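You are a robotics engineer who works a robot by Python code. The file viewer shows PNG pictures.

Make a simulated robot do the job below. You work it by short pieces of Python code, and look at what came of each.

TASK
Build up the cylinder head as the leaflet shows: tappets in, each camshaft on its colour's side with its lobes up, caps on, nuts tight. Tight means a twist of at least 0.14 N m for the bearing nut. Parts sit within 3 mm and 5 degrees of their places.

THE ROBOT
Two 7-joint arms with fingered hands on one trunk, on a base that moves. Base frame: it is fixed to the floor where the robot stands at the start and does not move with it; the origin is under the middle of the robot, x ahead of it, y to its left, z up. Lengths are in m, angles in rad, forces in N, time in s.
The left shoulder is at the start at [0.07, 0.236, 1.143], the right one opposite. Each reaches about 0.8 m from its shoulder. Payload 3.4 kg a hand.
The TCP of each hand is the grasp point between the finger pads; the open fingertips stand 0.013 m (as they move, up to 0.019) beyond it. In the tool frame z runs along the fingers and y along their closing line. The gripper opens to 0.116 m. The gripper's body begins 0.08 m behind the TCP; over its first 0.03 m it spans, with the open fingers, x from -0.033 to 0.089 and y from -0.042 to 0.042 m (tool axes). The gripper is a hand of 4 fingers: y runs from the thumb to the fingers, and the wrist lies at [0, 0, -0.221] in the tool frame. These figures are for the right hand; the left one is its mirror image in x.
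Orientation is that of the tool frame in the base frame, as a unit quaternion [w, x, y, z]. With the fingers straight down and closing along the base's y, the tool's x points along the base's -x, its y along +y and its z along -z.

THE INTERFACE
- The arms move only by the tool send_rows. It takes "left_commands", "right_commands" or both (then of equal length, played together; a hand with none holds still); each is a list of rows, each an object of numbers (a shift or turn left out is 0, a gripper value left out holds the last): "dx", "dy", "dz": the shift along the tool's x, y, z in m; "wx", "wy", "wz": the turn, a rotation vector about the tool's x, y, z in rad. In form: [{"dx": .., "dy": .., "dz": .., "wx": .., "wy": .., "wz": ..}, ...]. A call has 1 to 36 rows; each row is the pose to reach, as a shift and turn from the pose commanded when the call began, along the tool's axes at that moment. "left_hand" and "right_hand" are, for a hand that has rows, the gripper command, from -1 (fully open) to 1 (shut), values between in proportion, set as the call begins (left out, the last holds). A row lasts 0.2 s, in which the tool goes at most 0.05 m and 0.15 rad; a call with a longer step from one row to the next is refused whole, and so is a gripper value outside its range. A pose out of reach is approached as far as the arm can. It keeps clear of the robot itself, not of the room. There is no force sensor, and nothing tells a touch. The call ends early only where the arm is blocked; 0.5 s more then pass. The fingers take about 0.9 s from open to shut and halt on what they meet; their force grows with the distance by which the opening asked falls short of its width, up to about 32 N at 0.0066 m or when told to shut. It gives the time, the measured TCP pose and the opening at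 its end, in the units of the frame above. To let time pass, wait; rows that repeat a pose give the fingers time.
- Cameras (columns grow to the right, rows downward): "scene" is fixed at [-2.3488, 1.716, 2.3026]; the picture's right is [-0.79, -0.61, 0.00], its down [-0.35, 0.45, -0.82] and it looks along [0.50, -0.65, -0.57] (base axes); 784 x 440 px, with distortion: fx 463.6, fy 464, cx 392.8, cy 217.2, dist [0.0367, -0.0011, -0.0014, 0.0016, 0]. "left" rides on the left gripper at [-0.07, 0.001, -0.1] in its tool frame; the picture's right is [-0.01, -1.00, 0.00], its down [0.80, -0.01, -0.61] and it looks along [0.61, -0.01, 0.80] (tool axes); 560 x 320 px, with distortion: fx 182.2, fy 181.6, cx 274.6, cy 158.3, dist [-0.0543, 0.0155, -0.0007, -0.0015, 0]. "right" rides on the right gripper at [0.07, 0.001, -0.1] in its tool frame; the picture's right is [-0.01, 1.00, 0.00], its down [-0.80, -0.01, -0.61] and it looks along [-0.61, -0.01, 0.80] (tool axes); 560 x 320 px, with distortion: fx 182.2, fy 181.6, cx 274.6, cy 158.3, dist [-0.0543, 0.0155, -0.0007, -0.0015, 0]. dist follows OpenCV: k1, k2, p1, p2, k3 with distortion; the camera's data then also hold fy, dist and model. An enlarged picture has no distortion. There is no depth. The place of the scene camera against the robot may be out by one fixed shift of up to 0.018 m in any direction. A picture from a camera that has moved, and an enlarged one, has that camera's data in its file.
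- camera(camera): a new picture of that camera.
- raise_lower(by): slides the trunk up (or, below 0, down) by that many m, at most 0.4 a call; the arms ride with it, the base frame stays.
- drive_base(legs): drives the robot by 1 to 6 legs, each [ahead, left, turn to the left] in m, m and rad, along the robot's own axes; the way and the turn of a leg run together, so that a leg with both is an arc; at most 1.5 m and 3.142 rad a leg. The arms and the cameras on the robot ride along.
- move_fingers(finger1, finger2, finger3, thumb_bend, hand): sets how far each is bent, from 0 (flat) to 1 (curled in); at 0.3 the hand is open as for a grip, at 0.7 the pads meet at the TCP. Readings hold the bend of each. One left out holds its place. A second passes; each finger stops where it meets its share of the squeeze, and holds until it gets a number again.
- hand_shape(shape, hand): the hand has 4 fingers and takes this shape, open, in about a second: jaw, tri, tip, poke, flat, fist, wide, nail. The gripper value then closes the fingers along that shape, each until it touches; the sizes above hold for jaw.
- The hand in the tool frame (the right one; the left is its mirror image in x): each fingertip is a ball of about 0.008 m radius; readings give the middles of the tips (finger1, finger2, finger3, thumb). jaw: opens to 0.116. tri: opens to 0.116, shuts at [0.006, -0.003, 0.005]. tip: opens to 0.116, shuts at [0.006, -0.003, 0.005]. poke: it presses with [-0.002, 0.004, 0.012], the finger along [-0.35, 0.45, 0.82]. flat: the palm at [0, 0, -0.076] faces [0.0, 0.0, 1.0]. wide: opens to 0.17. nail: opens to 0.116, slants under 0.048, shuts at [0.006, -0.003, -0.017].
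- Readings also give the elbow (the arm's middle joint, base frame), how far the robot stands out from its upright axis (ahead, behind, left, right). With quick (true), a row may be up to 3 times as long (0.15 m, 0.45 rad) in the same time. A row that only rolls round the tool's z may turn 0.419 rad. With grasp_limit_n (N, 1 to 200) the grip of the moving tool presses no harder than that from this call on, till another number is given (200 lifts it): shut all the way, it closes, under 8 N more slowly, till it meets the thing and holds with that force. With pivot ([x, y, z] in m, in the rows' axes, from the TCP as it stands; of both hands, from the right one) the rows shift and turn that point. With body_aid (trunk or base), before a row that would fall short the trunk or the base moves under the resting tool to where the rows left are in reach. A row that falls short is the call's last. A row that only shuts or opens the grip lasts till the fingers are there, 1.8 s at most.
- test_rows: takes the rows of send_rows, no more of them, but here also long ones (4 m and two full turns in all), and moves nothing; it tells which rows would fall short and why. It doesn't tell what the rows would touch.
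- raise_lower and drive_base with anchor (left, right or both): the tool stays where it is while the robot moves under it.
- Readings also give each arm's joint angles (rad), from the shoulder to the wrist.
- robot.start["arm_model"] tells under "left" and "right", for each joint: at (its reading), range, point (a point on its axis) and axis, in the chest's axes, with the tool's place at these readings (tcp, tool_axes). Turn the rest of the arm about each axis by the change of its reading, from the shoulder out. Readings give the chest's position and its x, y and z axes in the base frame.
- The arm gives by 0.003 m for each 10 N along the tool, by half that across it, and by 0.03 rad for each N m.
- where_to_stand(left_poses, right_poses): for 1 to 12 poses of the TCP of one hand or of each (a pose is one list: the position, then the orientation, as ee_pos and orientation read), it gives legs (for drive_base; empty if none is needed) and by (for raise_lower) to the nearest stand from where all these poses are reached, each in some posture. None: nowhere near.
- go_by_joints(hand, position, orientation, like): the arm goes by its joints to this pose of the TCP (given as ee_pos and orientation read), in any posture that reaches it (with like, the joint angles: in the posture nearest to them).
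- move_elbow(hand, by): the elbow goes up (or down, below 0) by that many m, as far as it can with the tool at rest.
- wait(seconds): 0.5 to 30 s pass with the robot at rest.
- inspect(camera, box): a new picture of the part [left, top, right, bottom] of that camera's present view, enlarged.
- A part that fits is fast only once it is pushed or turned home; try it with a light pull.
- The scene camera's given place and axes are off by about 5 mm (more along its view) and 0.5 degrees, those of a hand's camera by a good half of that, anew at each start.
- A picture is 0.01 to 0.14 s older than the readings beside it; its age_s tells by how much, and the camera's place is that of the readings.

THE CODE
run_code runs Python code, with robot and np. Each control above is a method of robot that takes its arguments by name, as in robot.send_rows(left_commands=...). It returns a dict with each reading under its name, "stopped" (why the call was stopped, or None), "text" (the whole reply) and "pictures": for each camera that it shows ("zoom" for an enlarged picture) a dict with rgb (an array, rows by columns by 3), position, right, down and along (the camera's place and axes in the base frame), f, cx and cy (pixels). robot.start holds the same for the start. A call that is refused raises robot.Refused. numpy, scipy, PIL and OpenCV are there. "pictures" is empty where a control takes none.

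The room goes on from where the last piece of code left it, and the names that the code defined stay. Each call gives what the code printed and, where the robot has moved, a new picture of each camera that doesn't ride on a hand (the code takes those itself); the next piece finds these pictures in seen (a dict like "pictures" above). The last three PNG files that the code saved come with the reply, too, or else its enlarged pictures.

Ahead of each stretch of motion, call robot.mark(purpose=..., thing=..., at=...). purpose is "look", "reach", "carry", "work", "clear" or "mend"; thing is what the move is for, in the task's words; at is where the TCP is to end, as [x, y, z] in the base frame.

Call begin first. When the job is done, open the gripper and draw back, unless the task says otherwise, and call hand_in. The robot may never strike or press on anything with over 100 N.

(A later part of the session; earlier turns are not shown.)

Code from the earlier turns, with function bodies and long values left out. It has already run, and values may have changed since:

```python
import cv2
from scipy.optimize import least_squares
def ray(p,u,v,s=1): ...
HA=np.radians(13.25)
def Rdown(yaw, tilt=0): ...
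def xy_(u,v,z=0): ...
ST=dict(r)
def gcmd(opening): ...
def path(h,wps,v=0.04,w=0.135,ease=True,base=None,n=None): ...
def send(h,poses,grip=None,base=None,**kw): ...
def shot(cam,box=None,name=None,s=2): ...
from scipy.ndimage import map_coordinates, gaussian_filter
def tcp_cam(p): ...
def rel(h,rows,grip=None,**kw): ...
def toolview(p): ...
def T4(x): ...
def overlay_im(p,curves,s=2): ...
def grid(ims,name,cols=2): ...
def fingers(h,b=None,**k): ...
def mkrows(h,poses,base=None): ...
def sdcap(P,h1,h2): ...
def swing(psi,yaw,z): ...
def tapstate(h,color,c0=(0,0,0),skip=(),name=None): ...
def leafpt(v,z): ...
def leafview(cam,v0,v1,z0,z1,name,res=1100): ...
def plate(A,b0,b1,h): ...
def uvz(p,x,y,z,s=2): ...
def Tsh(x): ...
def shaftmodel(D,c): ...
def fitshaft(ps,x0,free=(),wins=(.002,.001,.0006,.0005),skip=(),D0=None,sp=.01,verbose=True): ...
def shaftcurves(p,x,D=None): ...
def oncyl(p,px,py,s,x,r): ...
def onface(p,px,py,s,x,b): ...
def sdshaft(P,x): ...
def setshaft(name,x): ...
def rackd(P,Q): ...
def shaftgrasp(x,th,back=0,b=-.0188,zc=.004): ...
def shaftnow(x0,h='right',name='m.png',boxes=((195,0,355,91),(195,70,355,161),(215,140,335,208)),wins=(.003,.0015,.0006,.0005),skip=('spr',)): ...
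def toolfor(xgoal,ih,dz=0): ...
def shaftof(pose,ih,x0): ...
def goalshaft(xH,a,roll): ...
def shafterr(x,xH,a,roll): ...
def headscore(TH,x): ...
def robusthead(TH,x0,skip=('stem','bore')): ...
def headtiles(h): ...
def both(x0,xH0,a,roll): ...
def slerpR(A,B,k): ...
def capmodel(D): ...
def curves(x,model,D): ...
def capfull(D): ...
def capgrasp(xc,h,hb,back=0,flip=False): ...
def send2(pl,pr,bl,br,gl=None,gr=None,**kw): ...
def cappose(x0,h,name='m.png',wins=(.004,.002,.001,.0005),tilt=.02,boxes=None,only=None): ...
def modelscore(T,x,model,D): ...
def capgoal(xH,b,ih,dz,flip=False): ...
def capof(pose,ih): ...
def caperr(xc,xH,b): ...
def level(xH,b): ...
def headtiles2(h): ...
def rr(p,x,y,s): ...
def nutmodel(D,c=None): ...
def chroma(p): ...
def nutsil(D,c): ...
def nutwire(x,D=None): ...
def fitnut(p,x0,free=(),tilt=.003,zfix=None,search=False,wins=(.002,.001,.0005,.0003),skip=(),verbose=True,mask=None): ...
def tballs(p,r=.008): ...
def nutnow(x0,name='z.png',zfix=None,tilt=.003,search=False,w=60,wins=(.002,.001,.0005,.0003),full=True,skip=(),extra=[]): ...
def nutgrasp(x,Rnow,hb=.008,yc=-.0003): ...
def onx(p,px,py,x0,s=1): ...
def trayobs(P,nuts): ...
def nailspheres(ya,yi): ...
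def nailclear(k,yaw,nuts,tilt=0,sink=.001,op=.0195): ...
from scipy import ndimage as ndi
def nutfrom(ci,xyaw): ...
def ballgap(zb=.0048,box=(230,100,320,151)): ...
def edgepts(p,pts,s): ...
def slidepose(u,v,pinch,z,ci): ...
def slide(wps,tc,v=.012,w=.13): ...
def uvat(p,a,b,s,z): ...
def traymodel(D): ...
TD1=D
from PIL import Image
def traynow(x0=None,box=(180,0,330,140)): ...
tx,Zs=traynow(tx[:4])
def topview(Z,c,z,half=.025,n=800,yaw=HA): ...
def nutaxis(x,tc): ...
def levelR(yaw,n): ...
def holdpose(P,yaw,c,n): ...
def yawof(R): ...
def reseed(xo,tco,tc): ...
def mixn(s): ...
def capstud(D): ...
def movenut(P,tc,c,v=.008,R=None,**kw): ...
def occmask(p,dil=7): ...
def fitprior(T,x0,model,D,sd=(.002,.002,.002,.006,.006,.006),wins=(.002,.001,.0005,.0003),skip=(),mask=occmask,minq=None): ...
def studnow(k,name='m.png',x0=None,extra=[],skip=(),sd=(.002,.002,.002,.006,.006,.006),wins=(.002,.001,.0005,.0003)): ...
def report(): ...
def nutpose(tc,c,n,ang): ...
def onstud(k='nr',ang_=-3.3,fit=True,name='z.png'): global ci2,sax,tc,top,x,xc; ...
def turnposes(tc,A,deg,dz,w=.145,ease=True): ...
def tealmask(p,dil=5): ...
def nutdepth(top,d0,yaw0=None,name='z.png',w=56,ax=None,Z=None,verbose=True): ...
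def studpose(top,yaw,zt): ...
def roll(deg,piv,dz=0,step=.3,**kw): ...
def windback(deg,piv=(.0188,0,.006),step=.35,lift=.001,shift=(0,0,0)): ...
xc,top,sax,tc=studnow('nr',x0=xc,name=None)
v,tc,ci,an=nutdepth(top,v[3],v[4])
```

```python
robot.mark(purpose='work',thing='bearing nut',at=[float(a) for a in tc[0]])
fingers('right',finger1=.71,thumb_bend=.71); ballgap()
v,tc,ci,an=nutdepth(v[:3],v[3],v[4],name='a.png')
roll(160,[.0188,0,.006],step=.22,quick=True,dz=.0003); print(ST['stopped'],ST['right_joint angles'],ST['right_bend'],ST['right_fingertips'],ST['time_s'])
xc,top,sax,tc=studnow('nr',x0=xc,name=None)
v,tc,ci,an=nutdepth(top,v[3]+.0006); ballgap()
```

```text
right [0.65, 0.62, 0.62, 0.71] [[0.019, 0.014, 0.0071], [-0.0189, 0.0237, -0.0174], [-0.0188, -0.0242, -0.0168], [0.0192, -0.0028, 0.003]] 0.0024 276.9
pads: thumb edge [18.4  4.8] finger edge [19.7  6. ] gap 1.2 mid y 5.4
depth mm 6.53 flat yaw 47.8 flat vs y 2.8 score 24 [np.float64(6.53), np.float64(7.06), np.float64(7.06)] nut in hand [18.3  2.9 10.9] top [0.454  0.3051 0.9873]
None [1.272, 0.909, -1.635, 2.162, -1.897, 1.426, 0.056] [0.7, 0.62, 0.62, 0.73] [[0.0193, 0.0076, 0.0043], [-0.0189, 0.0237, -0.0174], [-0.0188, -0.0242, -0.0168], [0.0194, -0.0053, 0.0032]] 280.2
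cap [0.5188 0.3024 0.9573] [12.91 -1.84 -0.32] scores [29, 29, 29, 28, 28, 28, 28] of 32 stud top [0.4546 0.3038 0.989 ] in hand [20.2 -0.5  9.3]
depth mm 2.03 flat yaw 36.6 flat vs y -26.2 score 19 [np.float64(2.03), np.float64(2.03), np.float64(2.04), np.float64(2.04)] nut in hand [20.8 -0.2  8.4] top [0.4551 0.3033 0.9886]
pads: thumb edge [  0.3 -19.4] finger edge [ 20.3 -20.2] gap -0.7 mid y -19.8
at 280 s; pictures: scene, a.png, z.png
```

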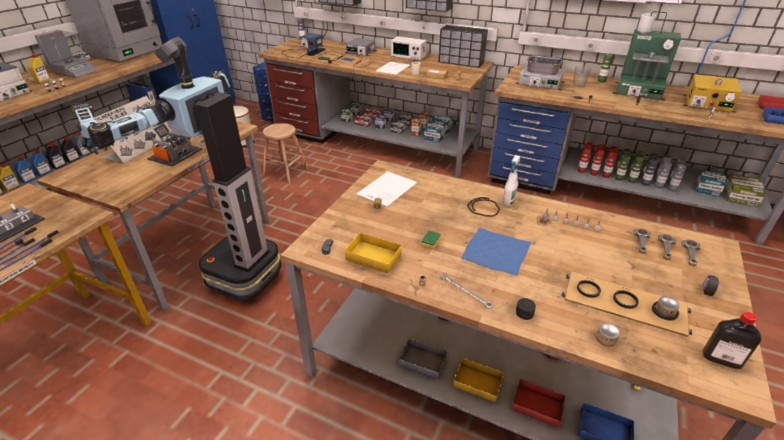

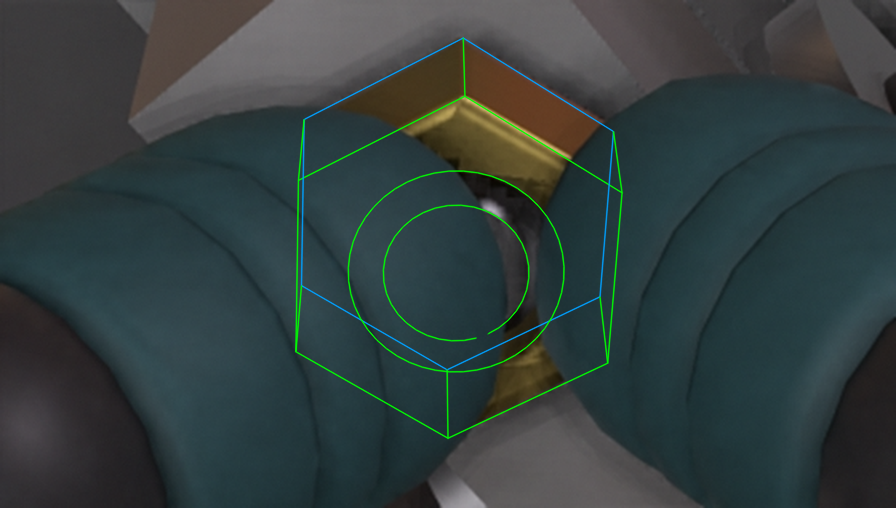

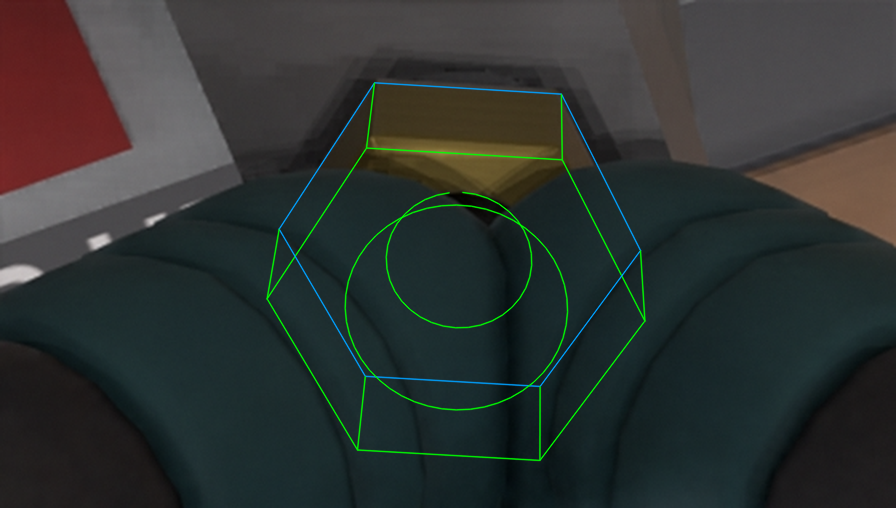

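```python
robot.mark(purpose='mend',thing='bearing nut',at=[float(a) for a in tc[0]])
rel('right',[(0,0,-.001,0,0,0)]*3,grip=gcmd(.034)); print(ST['right_bend'],ST['right_fingertips'])
fingers('right',thumb_bend=.6)
xc,top,sax,tc=studnow('nr',x0=xc,name=None)
v,tc,ci,an=nutdepth(top,.0066,w=80); shot('right',name='r0.png')
```

```text
[0.67, 0.68, 0.68, 0.48] [[0.0185, 0.0202, -0.0181], [-0.0186, 0.0192, -0.0205], [-0.0191, -0.019, -0.0187], [0.0194, -0.0221, -0.0179]]
right [0.62, 0.62, 0.62, 0.6] [[0.019, 0.0237, -0.017], [-0.0195, 0.0237, -0.0176], [-0.0182, -0.0238, -0.0171], [0.0192, -0.0208, 0.004]] 0.0348 282.6
cap [0.5192 0.3033 0.9562] [12.89 -1.82 -0.37] scores [43, 43, 43, 43, 42, 30, 15] of 52 stud top [0.455  0.3047 0.9877] in hand [21.2 -0.4  4.7]
depth mm 6.81 flat yaw 36.0 flat vs y -25.5 score 94 [np.float64(6.81), np.float64(6.82), np.float64(6.82), np.float64(6.82)] nut in hand [20.9 -0.4  8.9] top [0.4547 0.3049 0.9871]
at 283 s; pictures: scene, z.png, r0.png
```

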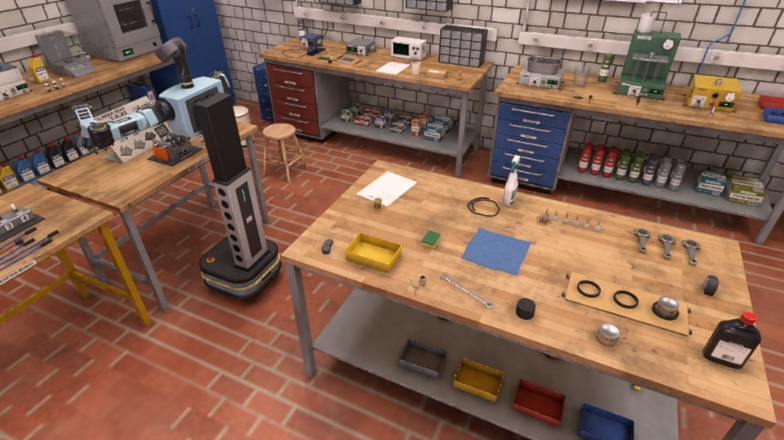

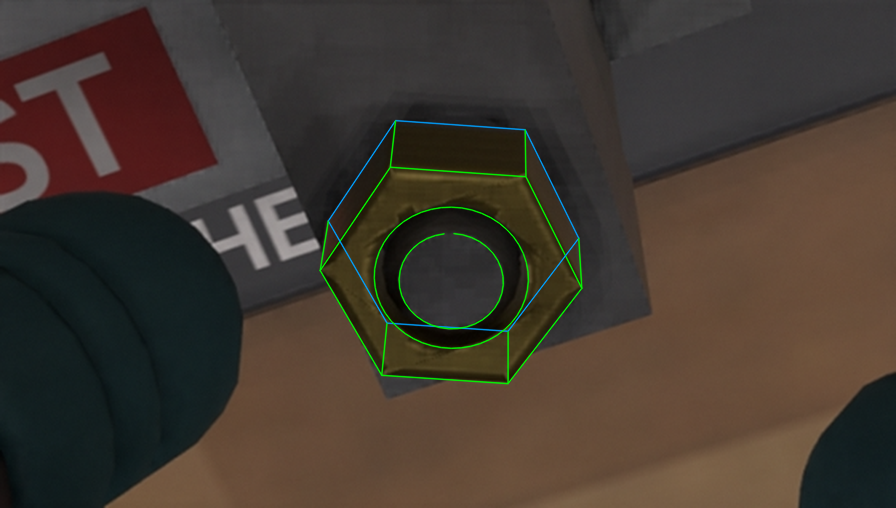

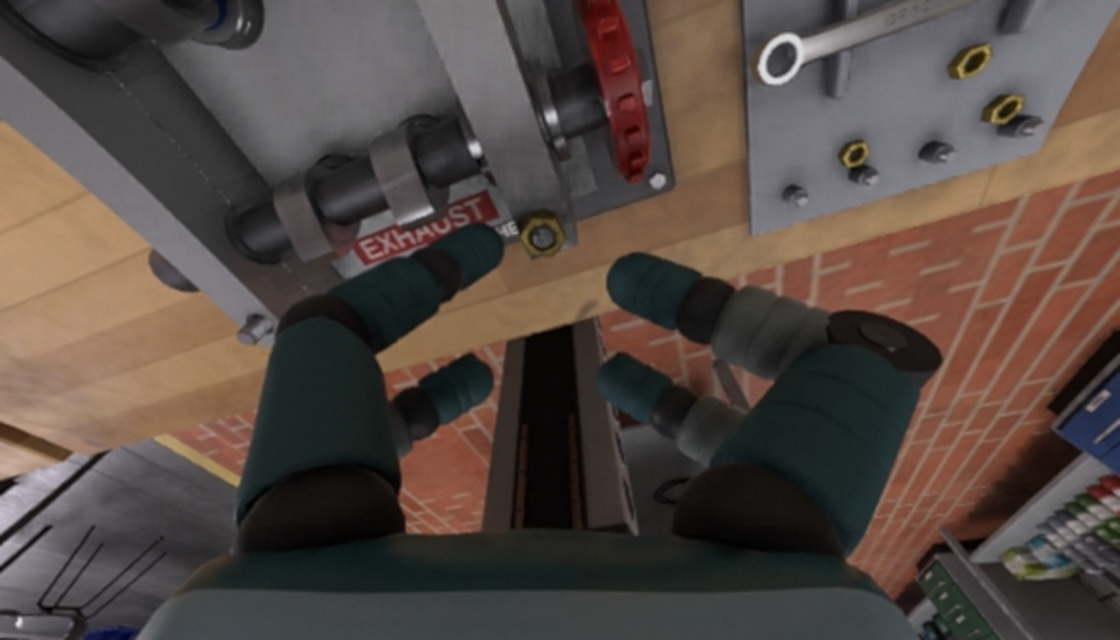

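```python
def thumbball(zb=.0048):
    "centre of the thumb's ball in the tool frame, from its inner outline"
    Z=shot('right',(205,100,295,151)); q=toolview(Z); im=gaussian_filter(Z['rgb'].astype('f4'),(1,1,0)); m=ndi.binary_opening((im[...,1]-im[...,0])/(im[...,1]+8)>.15,iterations=2)
    lab,n=ndi.label(m); i=max(range(1,n+1),key=lambda i:(lab==i).sum()); mm=ndi.binary_fill_holes(lab==i); ys,xs=np.nonzero(mm); xm=xs.max(); pts=[(np.nonzero(mm[y])[0].max()+.5,y) for y in np.unique(ys)]
    pts=np.array([p for p in pts if p[0]>xm-35]); rays=[ray(q,*p) for p in pts]; o=rays[0][0]; Dd=np.array([r[1]/np.linalg.norm(r[1]) for r in rays])
    f=lambda c: np.linalg.norm(np.cross(np.r_[c,zb]-o,Dd),axis=1)-.008
    c=least_squares(f,np.array(ST['right_fingertips'][3][:2]),x_scale=.001).x; print('thumb ball',np.round(c*1000,1),'reading',ST['right_fingertips'][3]); return np.r_[c,zb]
def crank(B,Sh,turns,Rc=.012,h=.0089,npr=24,phi0=-90,back=.004,lead=2):
    "B ball centre, Sh stud top, both in the tool frame"
    dz=Sh[2]+.010-h-B[2]; P=lambda r,a: (Sh[0]+r*np.cos(a)-B[0],Sh[1]+r*np.sin(a)-B[1],dz,0,0,0); a0=np.radians(phi0); n=int(round(turns*npr)); rows=[]
    if lead: rows+=[P(.016,a0-.35),P(Rc+.001,a0-.15)][-lead:]
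    rows+=[P(Rc,a0+2*np.pi*k/npr) for k in range(1,n+1)]
    if back: rows+=[P(Rc+back,a0+2*np.pi*(n+.5)/npr)]
    return rel('right',rows)
B=thumbball(); Sh=tc[1].T@(v[:3]-tc[0]); print(Sh); Sh[2]=.005
robot.mark(purpose='work',thing='bearing nut',at=[float(a) for a in tc[0]])
crank(B,Sh,1); print(ST['stopped'],ST['right_bend'],ST['right_fingertips'],ST['time_s'])
xc,top,sax,tc=studnow('nr',x0=xc,name=None)
v,tc,ci,an=nutdepth(top,.008,w=70); B=thumbball()
```

```text
thumb ball [ 18.  -20.7] reading [0.0192, -0.0208, 0.004]
[ 0.0208 -0.0004  0.0053]
None [0.62, 0.62, 0.62, 0.6] [[0.019, 0.0237, -0.017], [-0.0195, 0.0237, -0.0176], [-0.0192, -0.0252, -0.0165], [0.0174, -0.0232, 0.0046]] 288.7
cap [0.5188 0.303  0.9565] [12.76 -2.   -0.61] scores [41, 41, 41, 41, 41, 41, 41] of 48 stud top [0.4545 0.3046 0.9878] in hand [16.  -4.   2.4]
depth mm 7.64 flat yaw 40.0 flat vs y -29.6 score 86 [np.float64(7.64), np.float64(7.64), np.float64(7.64), np.float64(7.64)] nut in hand [15.7 -4.   7.5] top [0.4542 0.3048 0.9871]
thumb ball [ 18.4 -24. ] reading [0.0174, -0.0232, 0.0046]
at 289 s; pictures: scene, z.png
```

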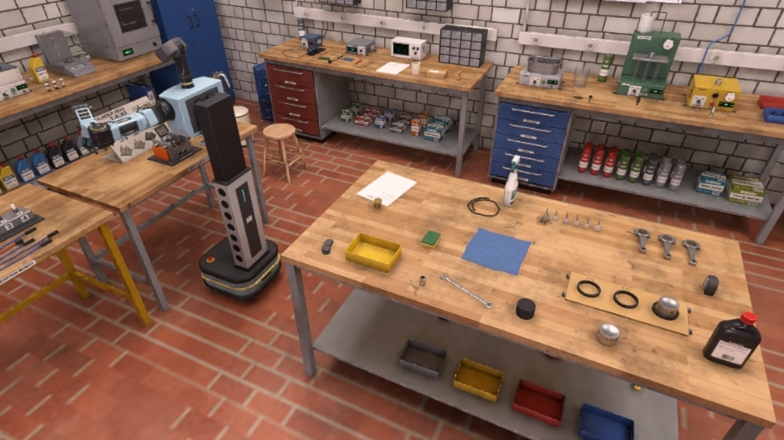

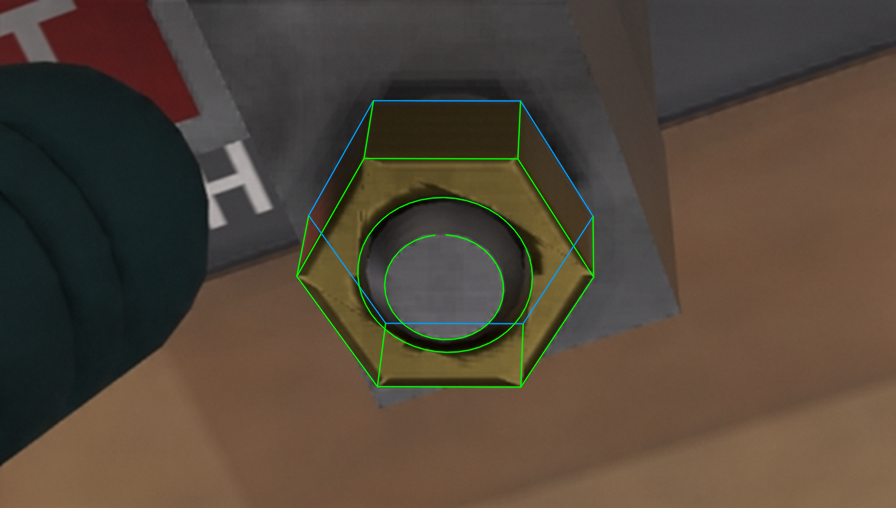

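```python
Sh=tc[1].T@(v[:3]-tc[0]); print(Sh); Sh[2]=.0032
crank(B,Sh,1,h=.0087); print(ST['stopped'],ST['right_bend'],ST['right_fingertips'],ST['time_s'])
xc,top,sax,tc=studnow('nr',x0=xc,name=None)
v,tc,ci,an=nutdepth(top,.009,w=70); B=thumbball()
```

```text
[ 0.0156 -0.004   0.0031]
None [0.62, 0.62, 0.62, 0.59] [[0.019, 0.0237, -0.017], [-0.0195, 0.0237, -0.0176], [-0.0192, -0.0252, -0.0165], [0.0195, -0.0242, 0.0053]] 294.7
cap [0.5203 0.3028 0.9576] [12.78 -1.92 -0.69] scores [45, 45, 45, 45, 45, 43, 31] of 52 stud top [0.4559 0.3044 0.9888] in hand [17.9 -8.   3.3]
depth mm 7.97 flat yaw 51.9 flat vs y 18.7 score 86 [np.float64(7.97), np.float64(7.97), np.float64(7.97), np.float64(7.97)] nut in hand [17.7 -8.   8.7] top [0.4556 0.3046 0.9882]
thumb ball [ 18.9 -24.9] reading [0.0195, -0.0242, 0.0053]
at 295 s; pictures: scene, z.png
```

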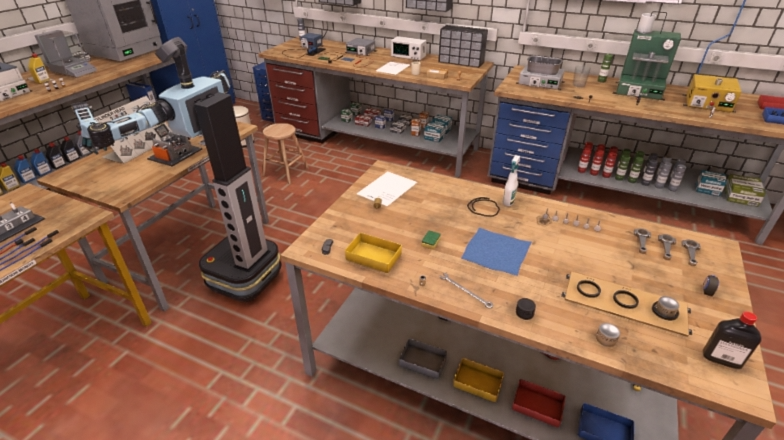

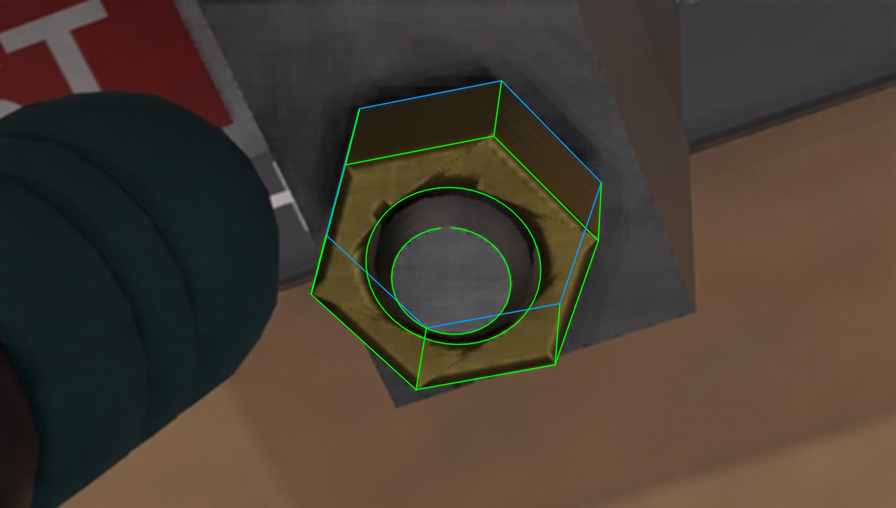

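```python
Sh=tc[1].T@(v[:3]-tc[0]); print(Sh); Sh[2]=.0036; B[1]=-.0242
crank(B,Sh,1,h=.0085,Rc=.0098,back=.007); print(ST['stopped'],ST['right_bend'],ST['right_fingertips'],ST['time_s'])
xc,top,sax,tc=studnow('nr',x0=xc,name=None)
v,tc,ci,an=nutdepth(top,.009,w=70); B=thumbball()
```

```text
[ 0.0176 -0.0081  0.004 ]
None [0.62, 0.62, 0.62, 0.52] [[0.019, 0.0237, -0.017], [-0.0195, 0.0237, -0.0176], [-0.0192, -0.0252, -0.0165], [0.0189, -0.0326, 0.0038]] 300.7
cap [0.5197 0.3035 0.956 ] [12.7  -1.86 -0.63] scores [46, 46, 45, 45, 45, 33, 33] of 53 stud top [0.4553 0.3052 0.9873] in hand [16.3 -7.8  2.9]
depth mm 8.27 flat yaw 10.7 flat vs y -0.3 score 72 [np.float64(8.27), np.float64(8.25), np.float64(8.25), np.float64(8.25)] nut in hand [15.8 -8.   8.9] top [0.4547 0.3056 0.9864]
thumb ball [ 18.2 -33.8] reading [0.0189, -0.0326, 0.0038]
at 301 s; pictures: scene, z.png
```

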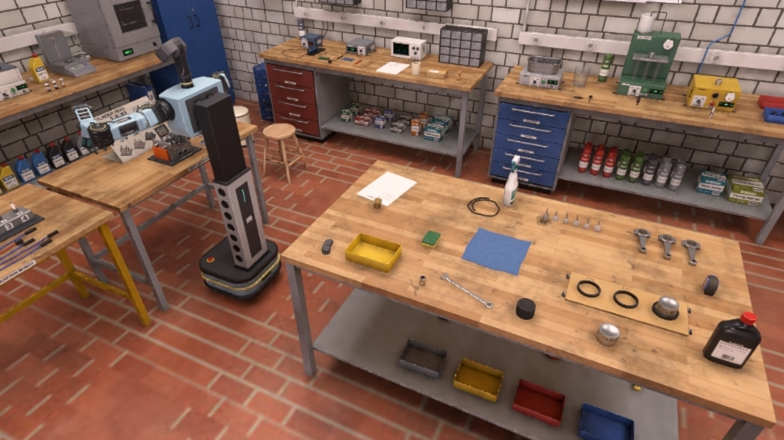

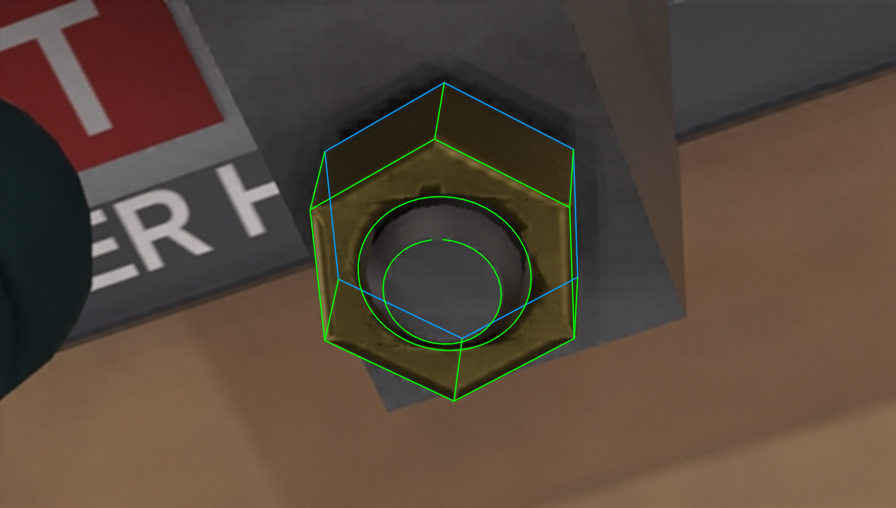

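```python
r=robot.camera(camera='right'); print([k for k in r if k!='pictures']); print(r['text'][:1500])
B=thumbball()
ims=[shot('right',b)['rgb'] for b in ((355,5,435,51),(400,0,520,68))]
grid([np.array(Image.fromarray(a).resize((896,512),Image.LANCZOS)) for a in ims],'z.png')
```

```text
['stopped', 'text', 'taken']
taken
thumb ball [ 18.2 -33.8] reading [0.0189, -0.0326, 0.0038]
at 301 s; pictures: z.png
```

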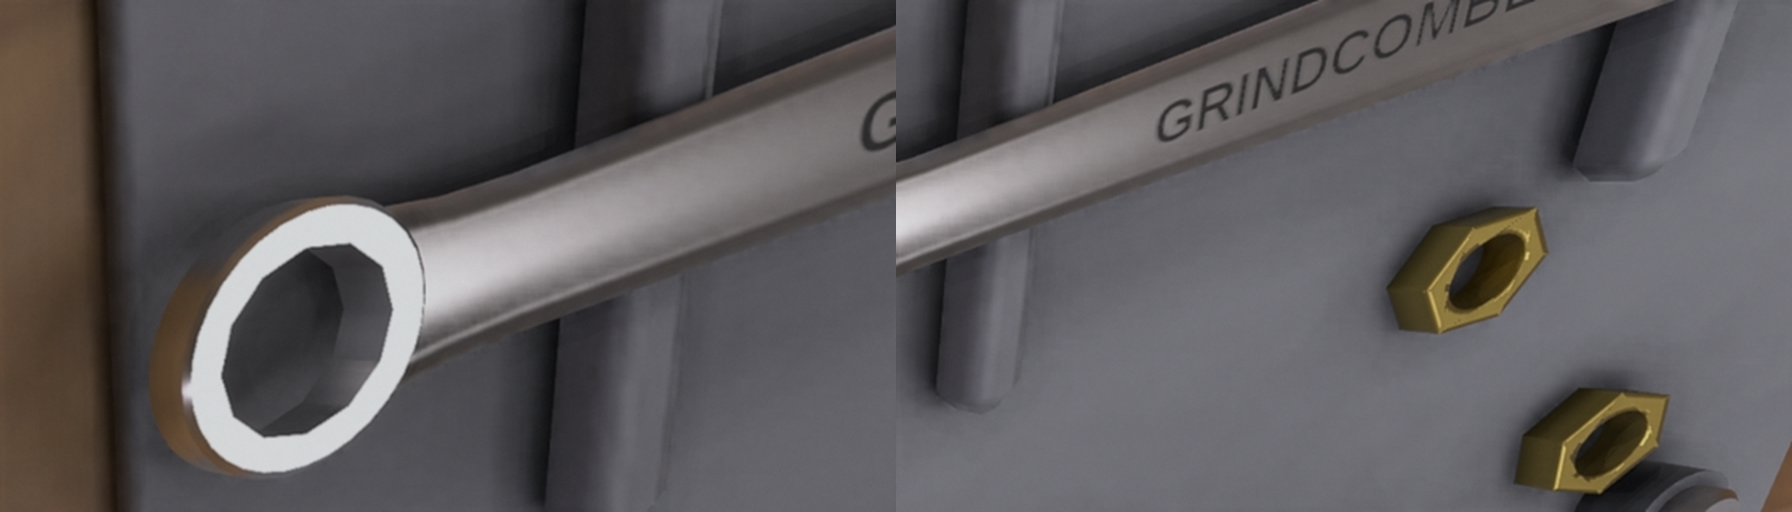

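```python
from scipy.optimize import minimize
PEGS=np.array([[23.5,-23.7-40*i] for i in range(4)])   # tray frame, mm
def arcpath(s0,th0,L,ks,n=60):
    k=np.interp(np.linspace(0,1,n),np.linspace(0,1,len(ks)),ks); ds=L/n; th=th0+np.r_[0,np.cumsum(k)*ds]; m=(th[1:]+th[:-1])/2
    return s0+np.r_[[[0,0]],np.cumsum(np.c_[np.cos(m),np.sin(m)]*ds,0)],th
def pathclear(P,th,others=()):
    d=np.c_[np.cos(th),np.sin(th)]; c=[]
    for Q,r in ((P,7.5),(P+13*d,8),(P-13*d,8)):
        c.append(np.linalg.norm(Q[:,None]-PEGS[None],axis=2).min(1)-5.5-r)
        for o in others: c.append(np.linalg.norm(Q-o,axis=1)-7.5-r)
    return np.min(c,0),np.minimum(np.minimum(P[:,0],-P[:,1]),167.2+P[:,1])
def planslide(s0,th0,s1,th1,others=(),want=3.,tol=6,L0=None,k0=0):
    s0=np.array(s0,float); s1=np.array(s1,float); th0=np.radians(th0); th1=np.radians(th1); L0=L0 or np.linalg.norm(s1-s0)*1.15
    def cost(z):
        P,th=arcpath(s0,th0,z[0]*10,z[1:]/50); c,e=pathclear(P,th,others)
        return 20*((P[-1]-s1)**2).sum()+(np.degrees(th[-1]-th1)/tol)**2+(np.clip(want-c,0,None)**2).mean()*30+(np.clip(4.6-e[:-6],0,None)**2).mean()*60+(z[1:]**2).mean()*.5+(np.diff(z[1:])**2).mean()*.1+z[0]*.1
    z=minimize(cost,np.r_[L0/10,np.full(7,(th1-th0)/L0*50)],method='BFGS').x; P,th=arcpath(s0,th0,z[0]*10,z[1:]/50); c,e=pathclear(P,th,others)
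    print('L',round(z[0]*10),'end',np.round(P[-1],1),round(np.degrees(th[-1])),'min R',round(50/np.abs(z[1:]).max()),'clear',round(c.min(),1),round(c[10:].min(),1),'edge',round(e[:-6].min(),1),'heading range',np.round(np.degrees([th.min(),th.max()]))); return P,th
org=np.array([353.5,191.2]); n2,n3,n4=[np.array(a)-org for a in((392.2,133.6),(421.2,82.3),(389.8,57.6))]
CL,CR=np.array([3.6,-3.6]),np.array([3.6,-163.6])
pl=[planslide(n2,114,CL,105),planslide(n4,277.6,CR,195,[n3]),planslide(n4,157.6,CR,255,[n3]),planslide(n3,236.5,CR,195)]
im=np.full((900,600,3),255,'u1'); f=lambda p:(int(40-p[1]*4.6),int(540-p[0]*4.6)); im=np.full((600,860,3),255,'u1')
cv2.rectangle(im,f((0,0)),f((110,-167.2)),(0,0,0),1)
for p in PEGS: cv2.circle(im,f(p),int(5.5*4.6),(0,0,0),1); cv2.circle(im,f(p),int(13.5*4.6),(200,200,200),1)
for (P,th),c in zip(pl,((255,0,0),(0,150,0),(0,0,255),(200,0,200))): cv2.polylines(im,[np.array([f(p) for p in P])],False,c,2)
Image.fromarray(im).save('p.png')
```

```text
L 69 end [ 3.6 -3.6] 104 min R 22 clear 2.9 2.9 edge 4.9 heading range [ 96. 151.]
L 61 end [   3.6 -163.6] 194 min R 11 clear 1.3 3.3 edge 4.6 heading range [178. 295.]
L 66 end [   3.6 -163.6] 256 min R 12 clear 1.6 2.9 edge 4.6 heading range [144. 272.]
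L 91 end [   3.6 -163.6] 194 min R 33 clear 2.9 2.9 edge 5.3 heading range [188. 244.]
at 301 s; pictures: p.png
```

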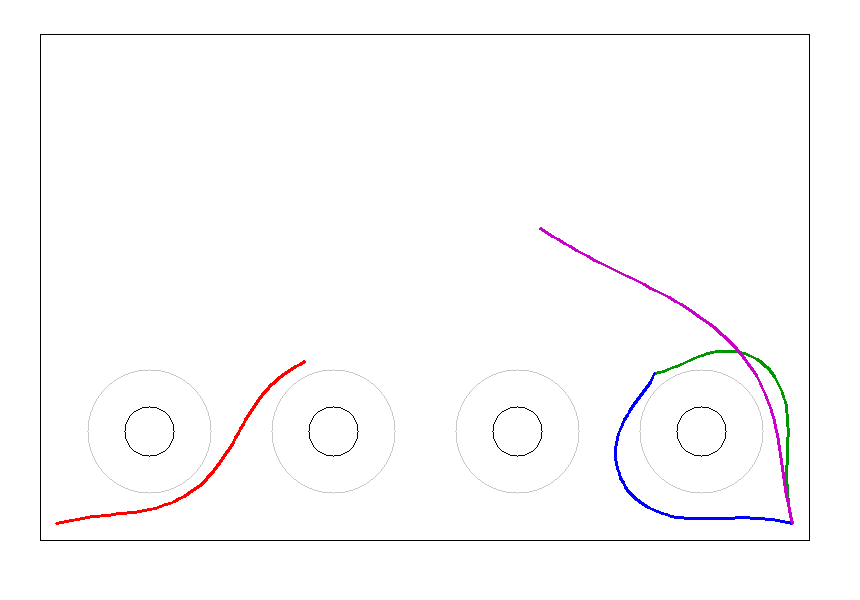

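```python
NUTS={'nr':dict(top=v[:3].copy(),depth=.0082,yaw=v[4])}
tc=tcp_cam(shot('right'))
def traypose(u,v_,yaw,z): R=Rdown(HA+np.radians(yaw)); p=xy_(u,v_)-R@[.0187,0,0]; p[2]=z; return p,R
wps=[(tc[0]+xy_(-.003,0,.022),tc[1]),traypose(.425,.265,172,1.02),traypose(.398,.18,192,.975),traypose(.3922,.1336,204,.905)]
ps=path('right',wps,v=.03,w=.135,base=tc); t=robot.test_rows(right_commands=mkrows('right',ps,tc))['text']; print(len(ps),t[:200])
if t.startswith('every'):
    robot.mark(purpose='reach',thing='bearing nut',at=[float(a) for a in wps[-1][0]])
    send('right',ps,base=tc); print(ST['stopped'],ST['right_joint angles'])
    fingers('right',finger1=.61,thumb_bend=.61)
    x,tc,ci,ang=nutnow(np.r_[xy_(.3922,.1336,.8656),HA+np.radians(54)],name='z.png',w=50,wins=(.003,.002,.001,.0005,.0003),zfix=(.8656,.002))
    ballgap(box=(215,95,335,163))
```

```text
10 every row is in reach
right fingertips at the last pose, as now bent (base frame): [[0.366, 0.199, 0.923], [0.336, 0.176, 0.923], [0.306, 0.215, 0.923], [0.332, 0.245, 0.902]]
None [1.049, 1.482, -1.77, 2.154, -2.061, 1.014, -1.169]
right [0.71, 0.62, 0.62, 0.61] [[0.0194, 0.0107, -0.0034], [-0.0195, 0.0237, -0.0176], [-0.0192, -0.0252, -0.0165], [0.0186, -0.0221, 0.0047]] 0.0179 304.6
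nut [0.3921 0.1343 0.866 ] flat yaw 54.7 tilt [0.5 0.1] score 56 of 86 sd [0.05 0.03 0.14] [0.2 0.1] {}
nut centre in hand [17.1 -0.3 35.8] axis lean x,y [0.5 0.4] flat vs y -0.4 tips [[19.4, 10.7, -3.4], [18.6, -22.1, 4.7]]
pads: thumb edge [ 18.5 -14.3] finger edge [13.7  1.8] gap 16.0 mid y -6.2
at 305 s; pictures: scene, z.png
```

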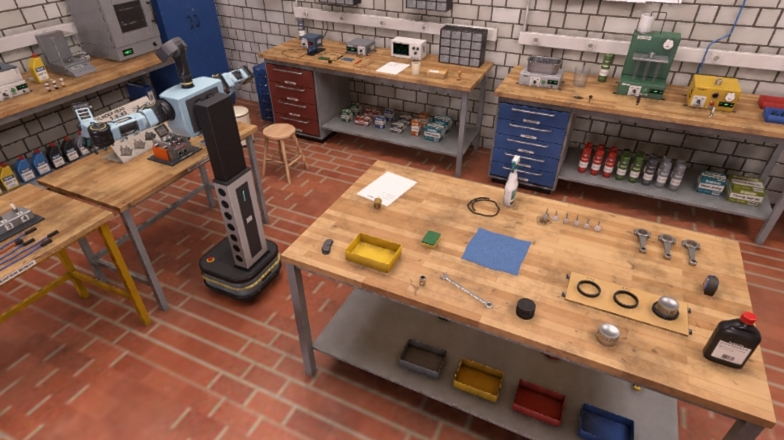

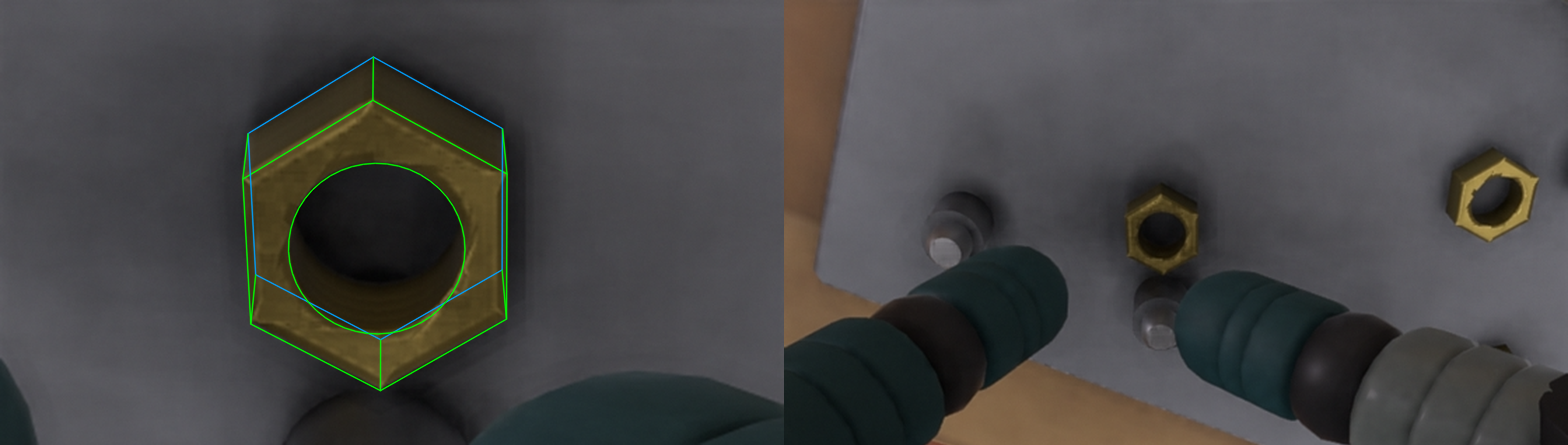

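```python
fingers('right',finger1=.636,thumb_bend=.636); g=ballgap(); tp=np.array(ST['right_fingertips'])
if abs(g[:,1].mean())<1.2 and tp[0,2]>.003:
    x,tc,ci,ang=nutnow(x[:4],name=None,w=50,zfix=(.8656,.002))
    d=ci-[.0187,g[:,1].mean()/1000,.0125]
    robot.mark(purpose='reach',thing='bearing nut',at=[float(a) for a in tc[0]+tc[1]@d])
    rel('right',[(d[0],d[1],d[2]*.35,0,0,0),(d[0],d[1],d[2]*.7,0,0,0),(d[0],d[1],d[2]*.92,0,0,0),(*d,0,0,0)])
    x,tc,ci,ang=nutnow(x[:4],name='z.png',w=44,wins=(.003,.002,.001,.0005,.0003),zfix=(.8656,.002)); ballgap()
```

```text
right [0.63, 0.62, 0.62, 0.63] [[0.0186, 0.0184, 0.0055], [-0.0195, 0.0237, -0.0176], [-0.0192, -0.0252, -0.0165], [0.0184, -0.0178, 0.0044]] 0.0211 305.6
pads: thumb edge [ 18.4 -10.7] finger edge [18.6 10.5] gap 21.2 mid y -0.1
nut [0.3921 0.1343 0.8658] flat yaw 54.7 tilt [0.4 0.1] score 59 of 86 sd [0.04 0.02 0.11] [0.2 0.1] {}
nut centre in hand [17.  -0.3 36. ] axis lean x,y [0.4 0.4] flat vs y -0.5 tips [[18.6, 18.4, 5.5], [18.4, -17.8, 4.4]]
nut [0.3925 0.1352 0.867 ] flat yaw 54.5 tilt [0.4 0.3] score 45 of 86 sd [0.03 0.02 0.08] [0.1 0.1] {}
nut centre in hand [20.3 -0.5 12. ] axis lean x,y [0.7 0.2] flat vs y -0.2 tips [[18.6, 18.4, 5.5], [18.4, -17.8, 4.4]]
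pads: thumb edge [ 18.4 -10.6] finger edge [18.5 10.5] gap 21.1 mid y -0.1
at 307 s; pictures: scene, z.png
```

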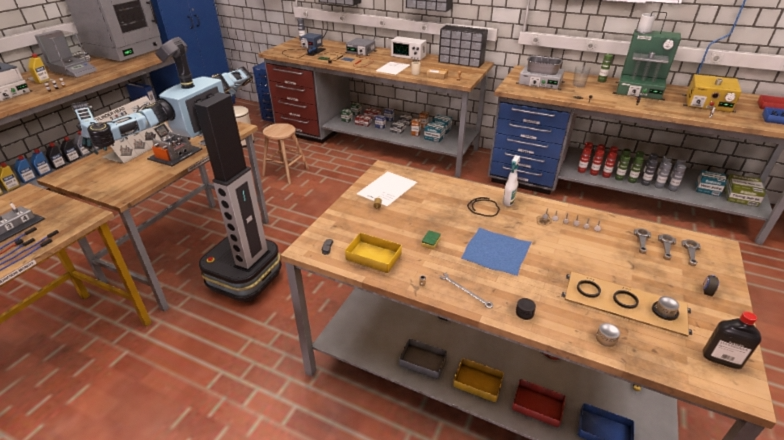

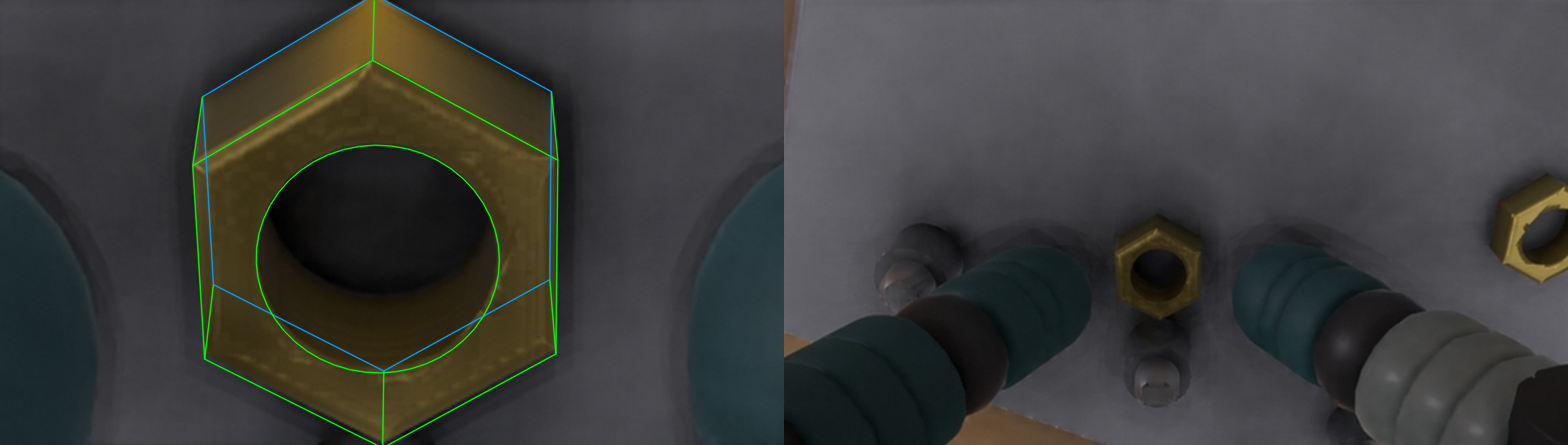

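```python
def traystate(name='z.png',guess=None,tilt=.004):
    "tray and nut in one view; the nut's place and heading in the tray frame"
    global x,tc,ci,ang,tx
    x,tc,ci,ang=nutnow(x[:4] if guess is None else guess,name=None,w=44,wins=(.002,.001,.0005,.0003),tilt=tilt,zfix=((tcp_cam(shot('right'))[0]+[0,0,-ci[2]-.00325])[2],.001))
    T=[shot('right',b) for b in((150,50,290,130),(260,50,400,130),(205,100,345,180))]; res=[]
    for d in ((0,0,0),(.002,0,0),(-.002,0,0),(0,.002,0),(0,-.002,0)):
        try: res.append(fitprior(T,np.r_[tx[:2]+d[:2],x[2],np.radians(12.95),0,0],traymodel,TD1,sd=(.002,.002,.0004,.004,.004,.004),minq=1.2))
        except Exception as e: pass
    res.sort(key=lambda r:-r[1]); tx=res[0][0]; Rt,tt=T4(tx); nt=Rt.T@(x[:3]-tt)*1000
    print('nut in tray',np.round(nt,1),'hand yaw',round(np.degrees(yawof(tc[1])-tx[3])%360,1),'scores',[round(r[1]) for r in res],'of',res[0][2])
    if name: grid([overlay_im(p,curves(tx,traymodel,TD1)+nutwire(x),1.3) for p in T]+[np.array(Image.fromarray(shot('right',(240,98,312,139))['rgb']).resize((728,416),Image.LANCZOS))],name)
    return nt[:2]
def slidealong(P,th,lead,zc=.0109,step=4.,wstep=7.,c=None):
    "P (mm, tray frame), headings th; lead +90: thumb in front, -90: finger in front"
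    Rt,tt=T4(np.r_[tx[:3],tx[3]]); z=tc[0][2]-(ci[2]-zc); c=np.array([.0186,ci[1],0]) if c is None else c
    s=np.r_[0,np.cumsum(np.maximum(np.linalg.norm(np.diff(P,axis=0),axis=1)/step,np.abs(np.degrees(np.diff(th)))/wstep))]; n=int(np.ceil(s[-1]+.8)); wt=np.ones(n); wt[0]=.6; wt[-1]=.5; ps=[]
    c0=np.array([ci[0],ci[1],0])
    for k in np.cumsum(wt)/wt.sum():
        p=[np.interp(k*s[-1],s,P[:,i])/1000 for i in(0,1)]; R=Rdown(tx[3]+np.interp(k*s[-1],s,th)+np.radians(lead)); q=Rt@[p[0],p[1],0]+tt-R@(c0+(c-c0)*k); q[2]=z; ps.append((q,R))
    robot.mark(purpose='carry',thing='bearing nut',at=[float(a) for a in ps[-1][0]])
    y0=yawof(tc[1]); send('right',ps,base=tc); return nutfrom(ci,x[3]+th[-1]-th[0])
robot.mark(purpose='reach',thing='bearing nut',at=[float(a) for a in tc[0]])
rel('right',[(.0017,-.0004,.0009,0,0,0)])
x,tc,ci,ang=nutnow(x[:4],name=None,w=44,zfix=(.8656,.002))
if abs(ci[0]-.0186)<.0011 and .0102<ci[2]<.0118:
    fingers('right',finger1=.673,thumb_bend=.673); ballgap()
    nt=traystate()
```

```text
nut [0.3928 0.1341 0.8676] flat yaw 54.7 tilt [0.4 0.4] score 47 of 86 sd [0.03 0.02 0.07] [0.1 0.1] {}
nut centre in hand [18.4 -1.1 10.4] axis lean x,y [0.7 0.3] flat vs y -0.5 tips [[18.6, 18.4, 5.5], [18.4, -17.8, 4.4]]
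right [0.67, 0.62, 0.62, 0.67] [[0.0185, 0.0122, 0.0056], [-0.0195, 0.0237, -0.0176], [-0.0192, -0.0252, -0.0165], [0.0192, -0.0121, 0.0051]] 0.0099 308.4
pads: thumb edge [18.7 -4.7] finger edge [18.6  4.7] gap 9.4 mid y 0.0
nut [0.3929 0.1329 0.8664] flat yaw 54.5 tilt [0.7 0.2] score 32 of 86 sd [0.04 0.03 0.1 ] [0.2 0.2] {}
nut centre in hand [18.1  0.1 11.5] axis lean x,y [0.7 0.6] flat vs y -0.2 tips [[18.5, 12.2, 5.6], [19.2, -12.1, 5.1]]
nut in tray [ 38.5 -58.7  -0.2] hand yaw 204.6 scores [131, 128, 127, 56, 41] of 140
at 308 s; pictures: scene, z.png
```

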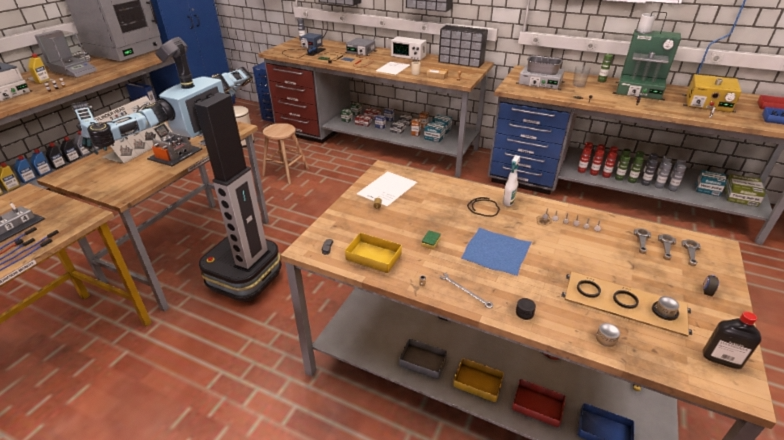

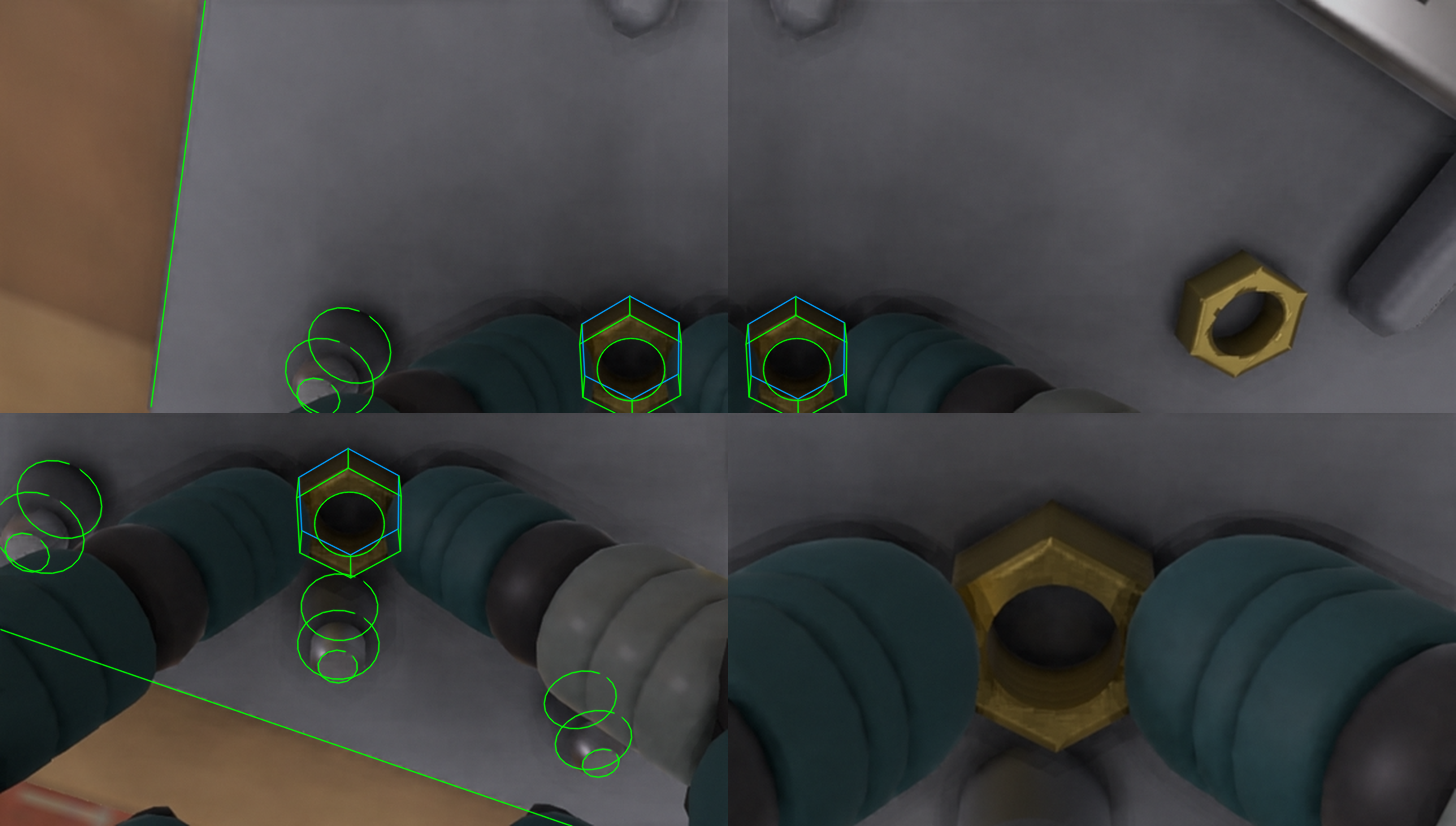

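```python
P,th=planslide(nt,np.degrees(yawof(tc[1])-tx[3])%360-90,CL,105)
g=slidealong(P[:26],th[:26],90,zc=ci[2]); print('aim',np.round(P[25],1),round(np.degrees(th[25])),ST['right_bend'])
try: nt=traystate(guess=g)
except Exception as e: print(e); shot('right',(200,80,350,165),'z.png',1)
```

```text
L 69 end [ 3.6 -3.6] 104 min R 23 clear 2.6 2.9 edge 4.9 heading range [ 96. 150.]
aim [ 17.5 -39.8] 145 [0.67, 0.62, 0.62, 0.67]
nut [0.3629 0.1435 0.8331] flat yaw 13.5 tilt [18.3  0. ] score 18 of 86 sd [0.06 0.1  0.28] [0.4 0.2] {}
nut centre in hand [ 7.9 -0.9 44.7] axis lean x,y [ 5.8 16.9] flat vs y 11.1 tips [[18.5, 12.2, 5.6], [19.2, -12.1, 5.1]]
nut in tray [  7.2 -47.7  -0.1] hand yaw 235.2 scores [24, 22, 18, 18, 14] of 28
at 311 s; pictures: scene, z.png
```

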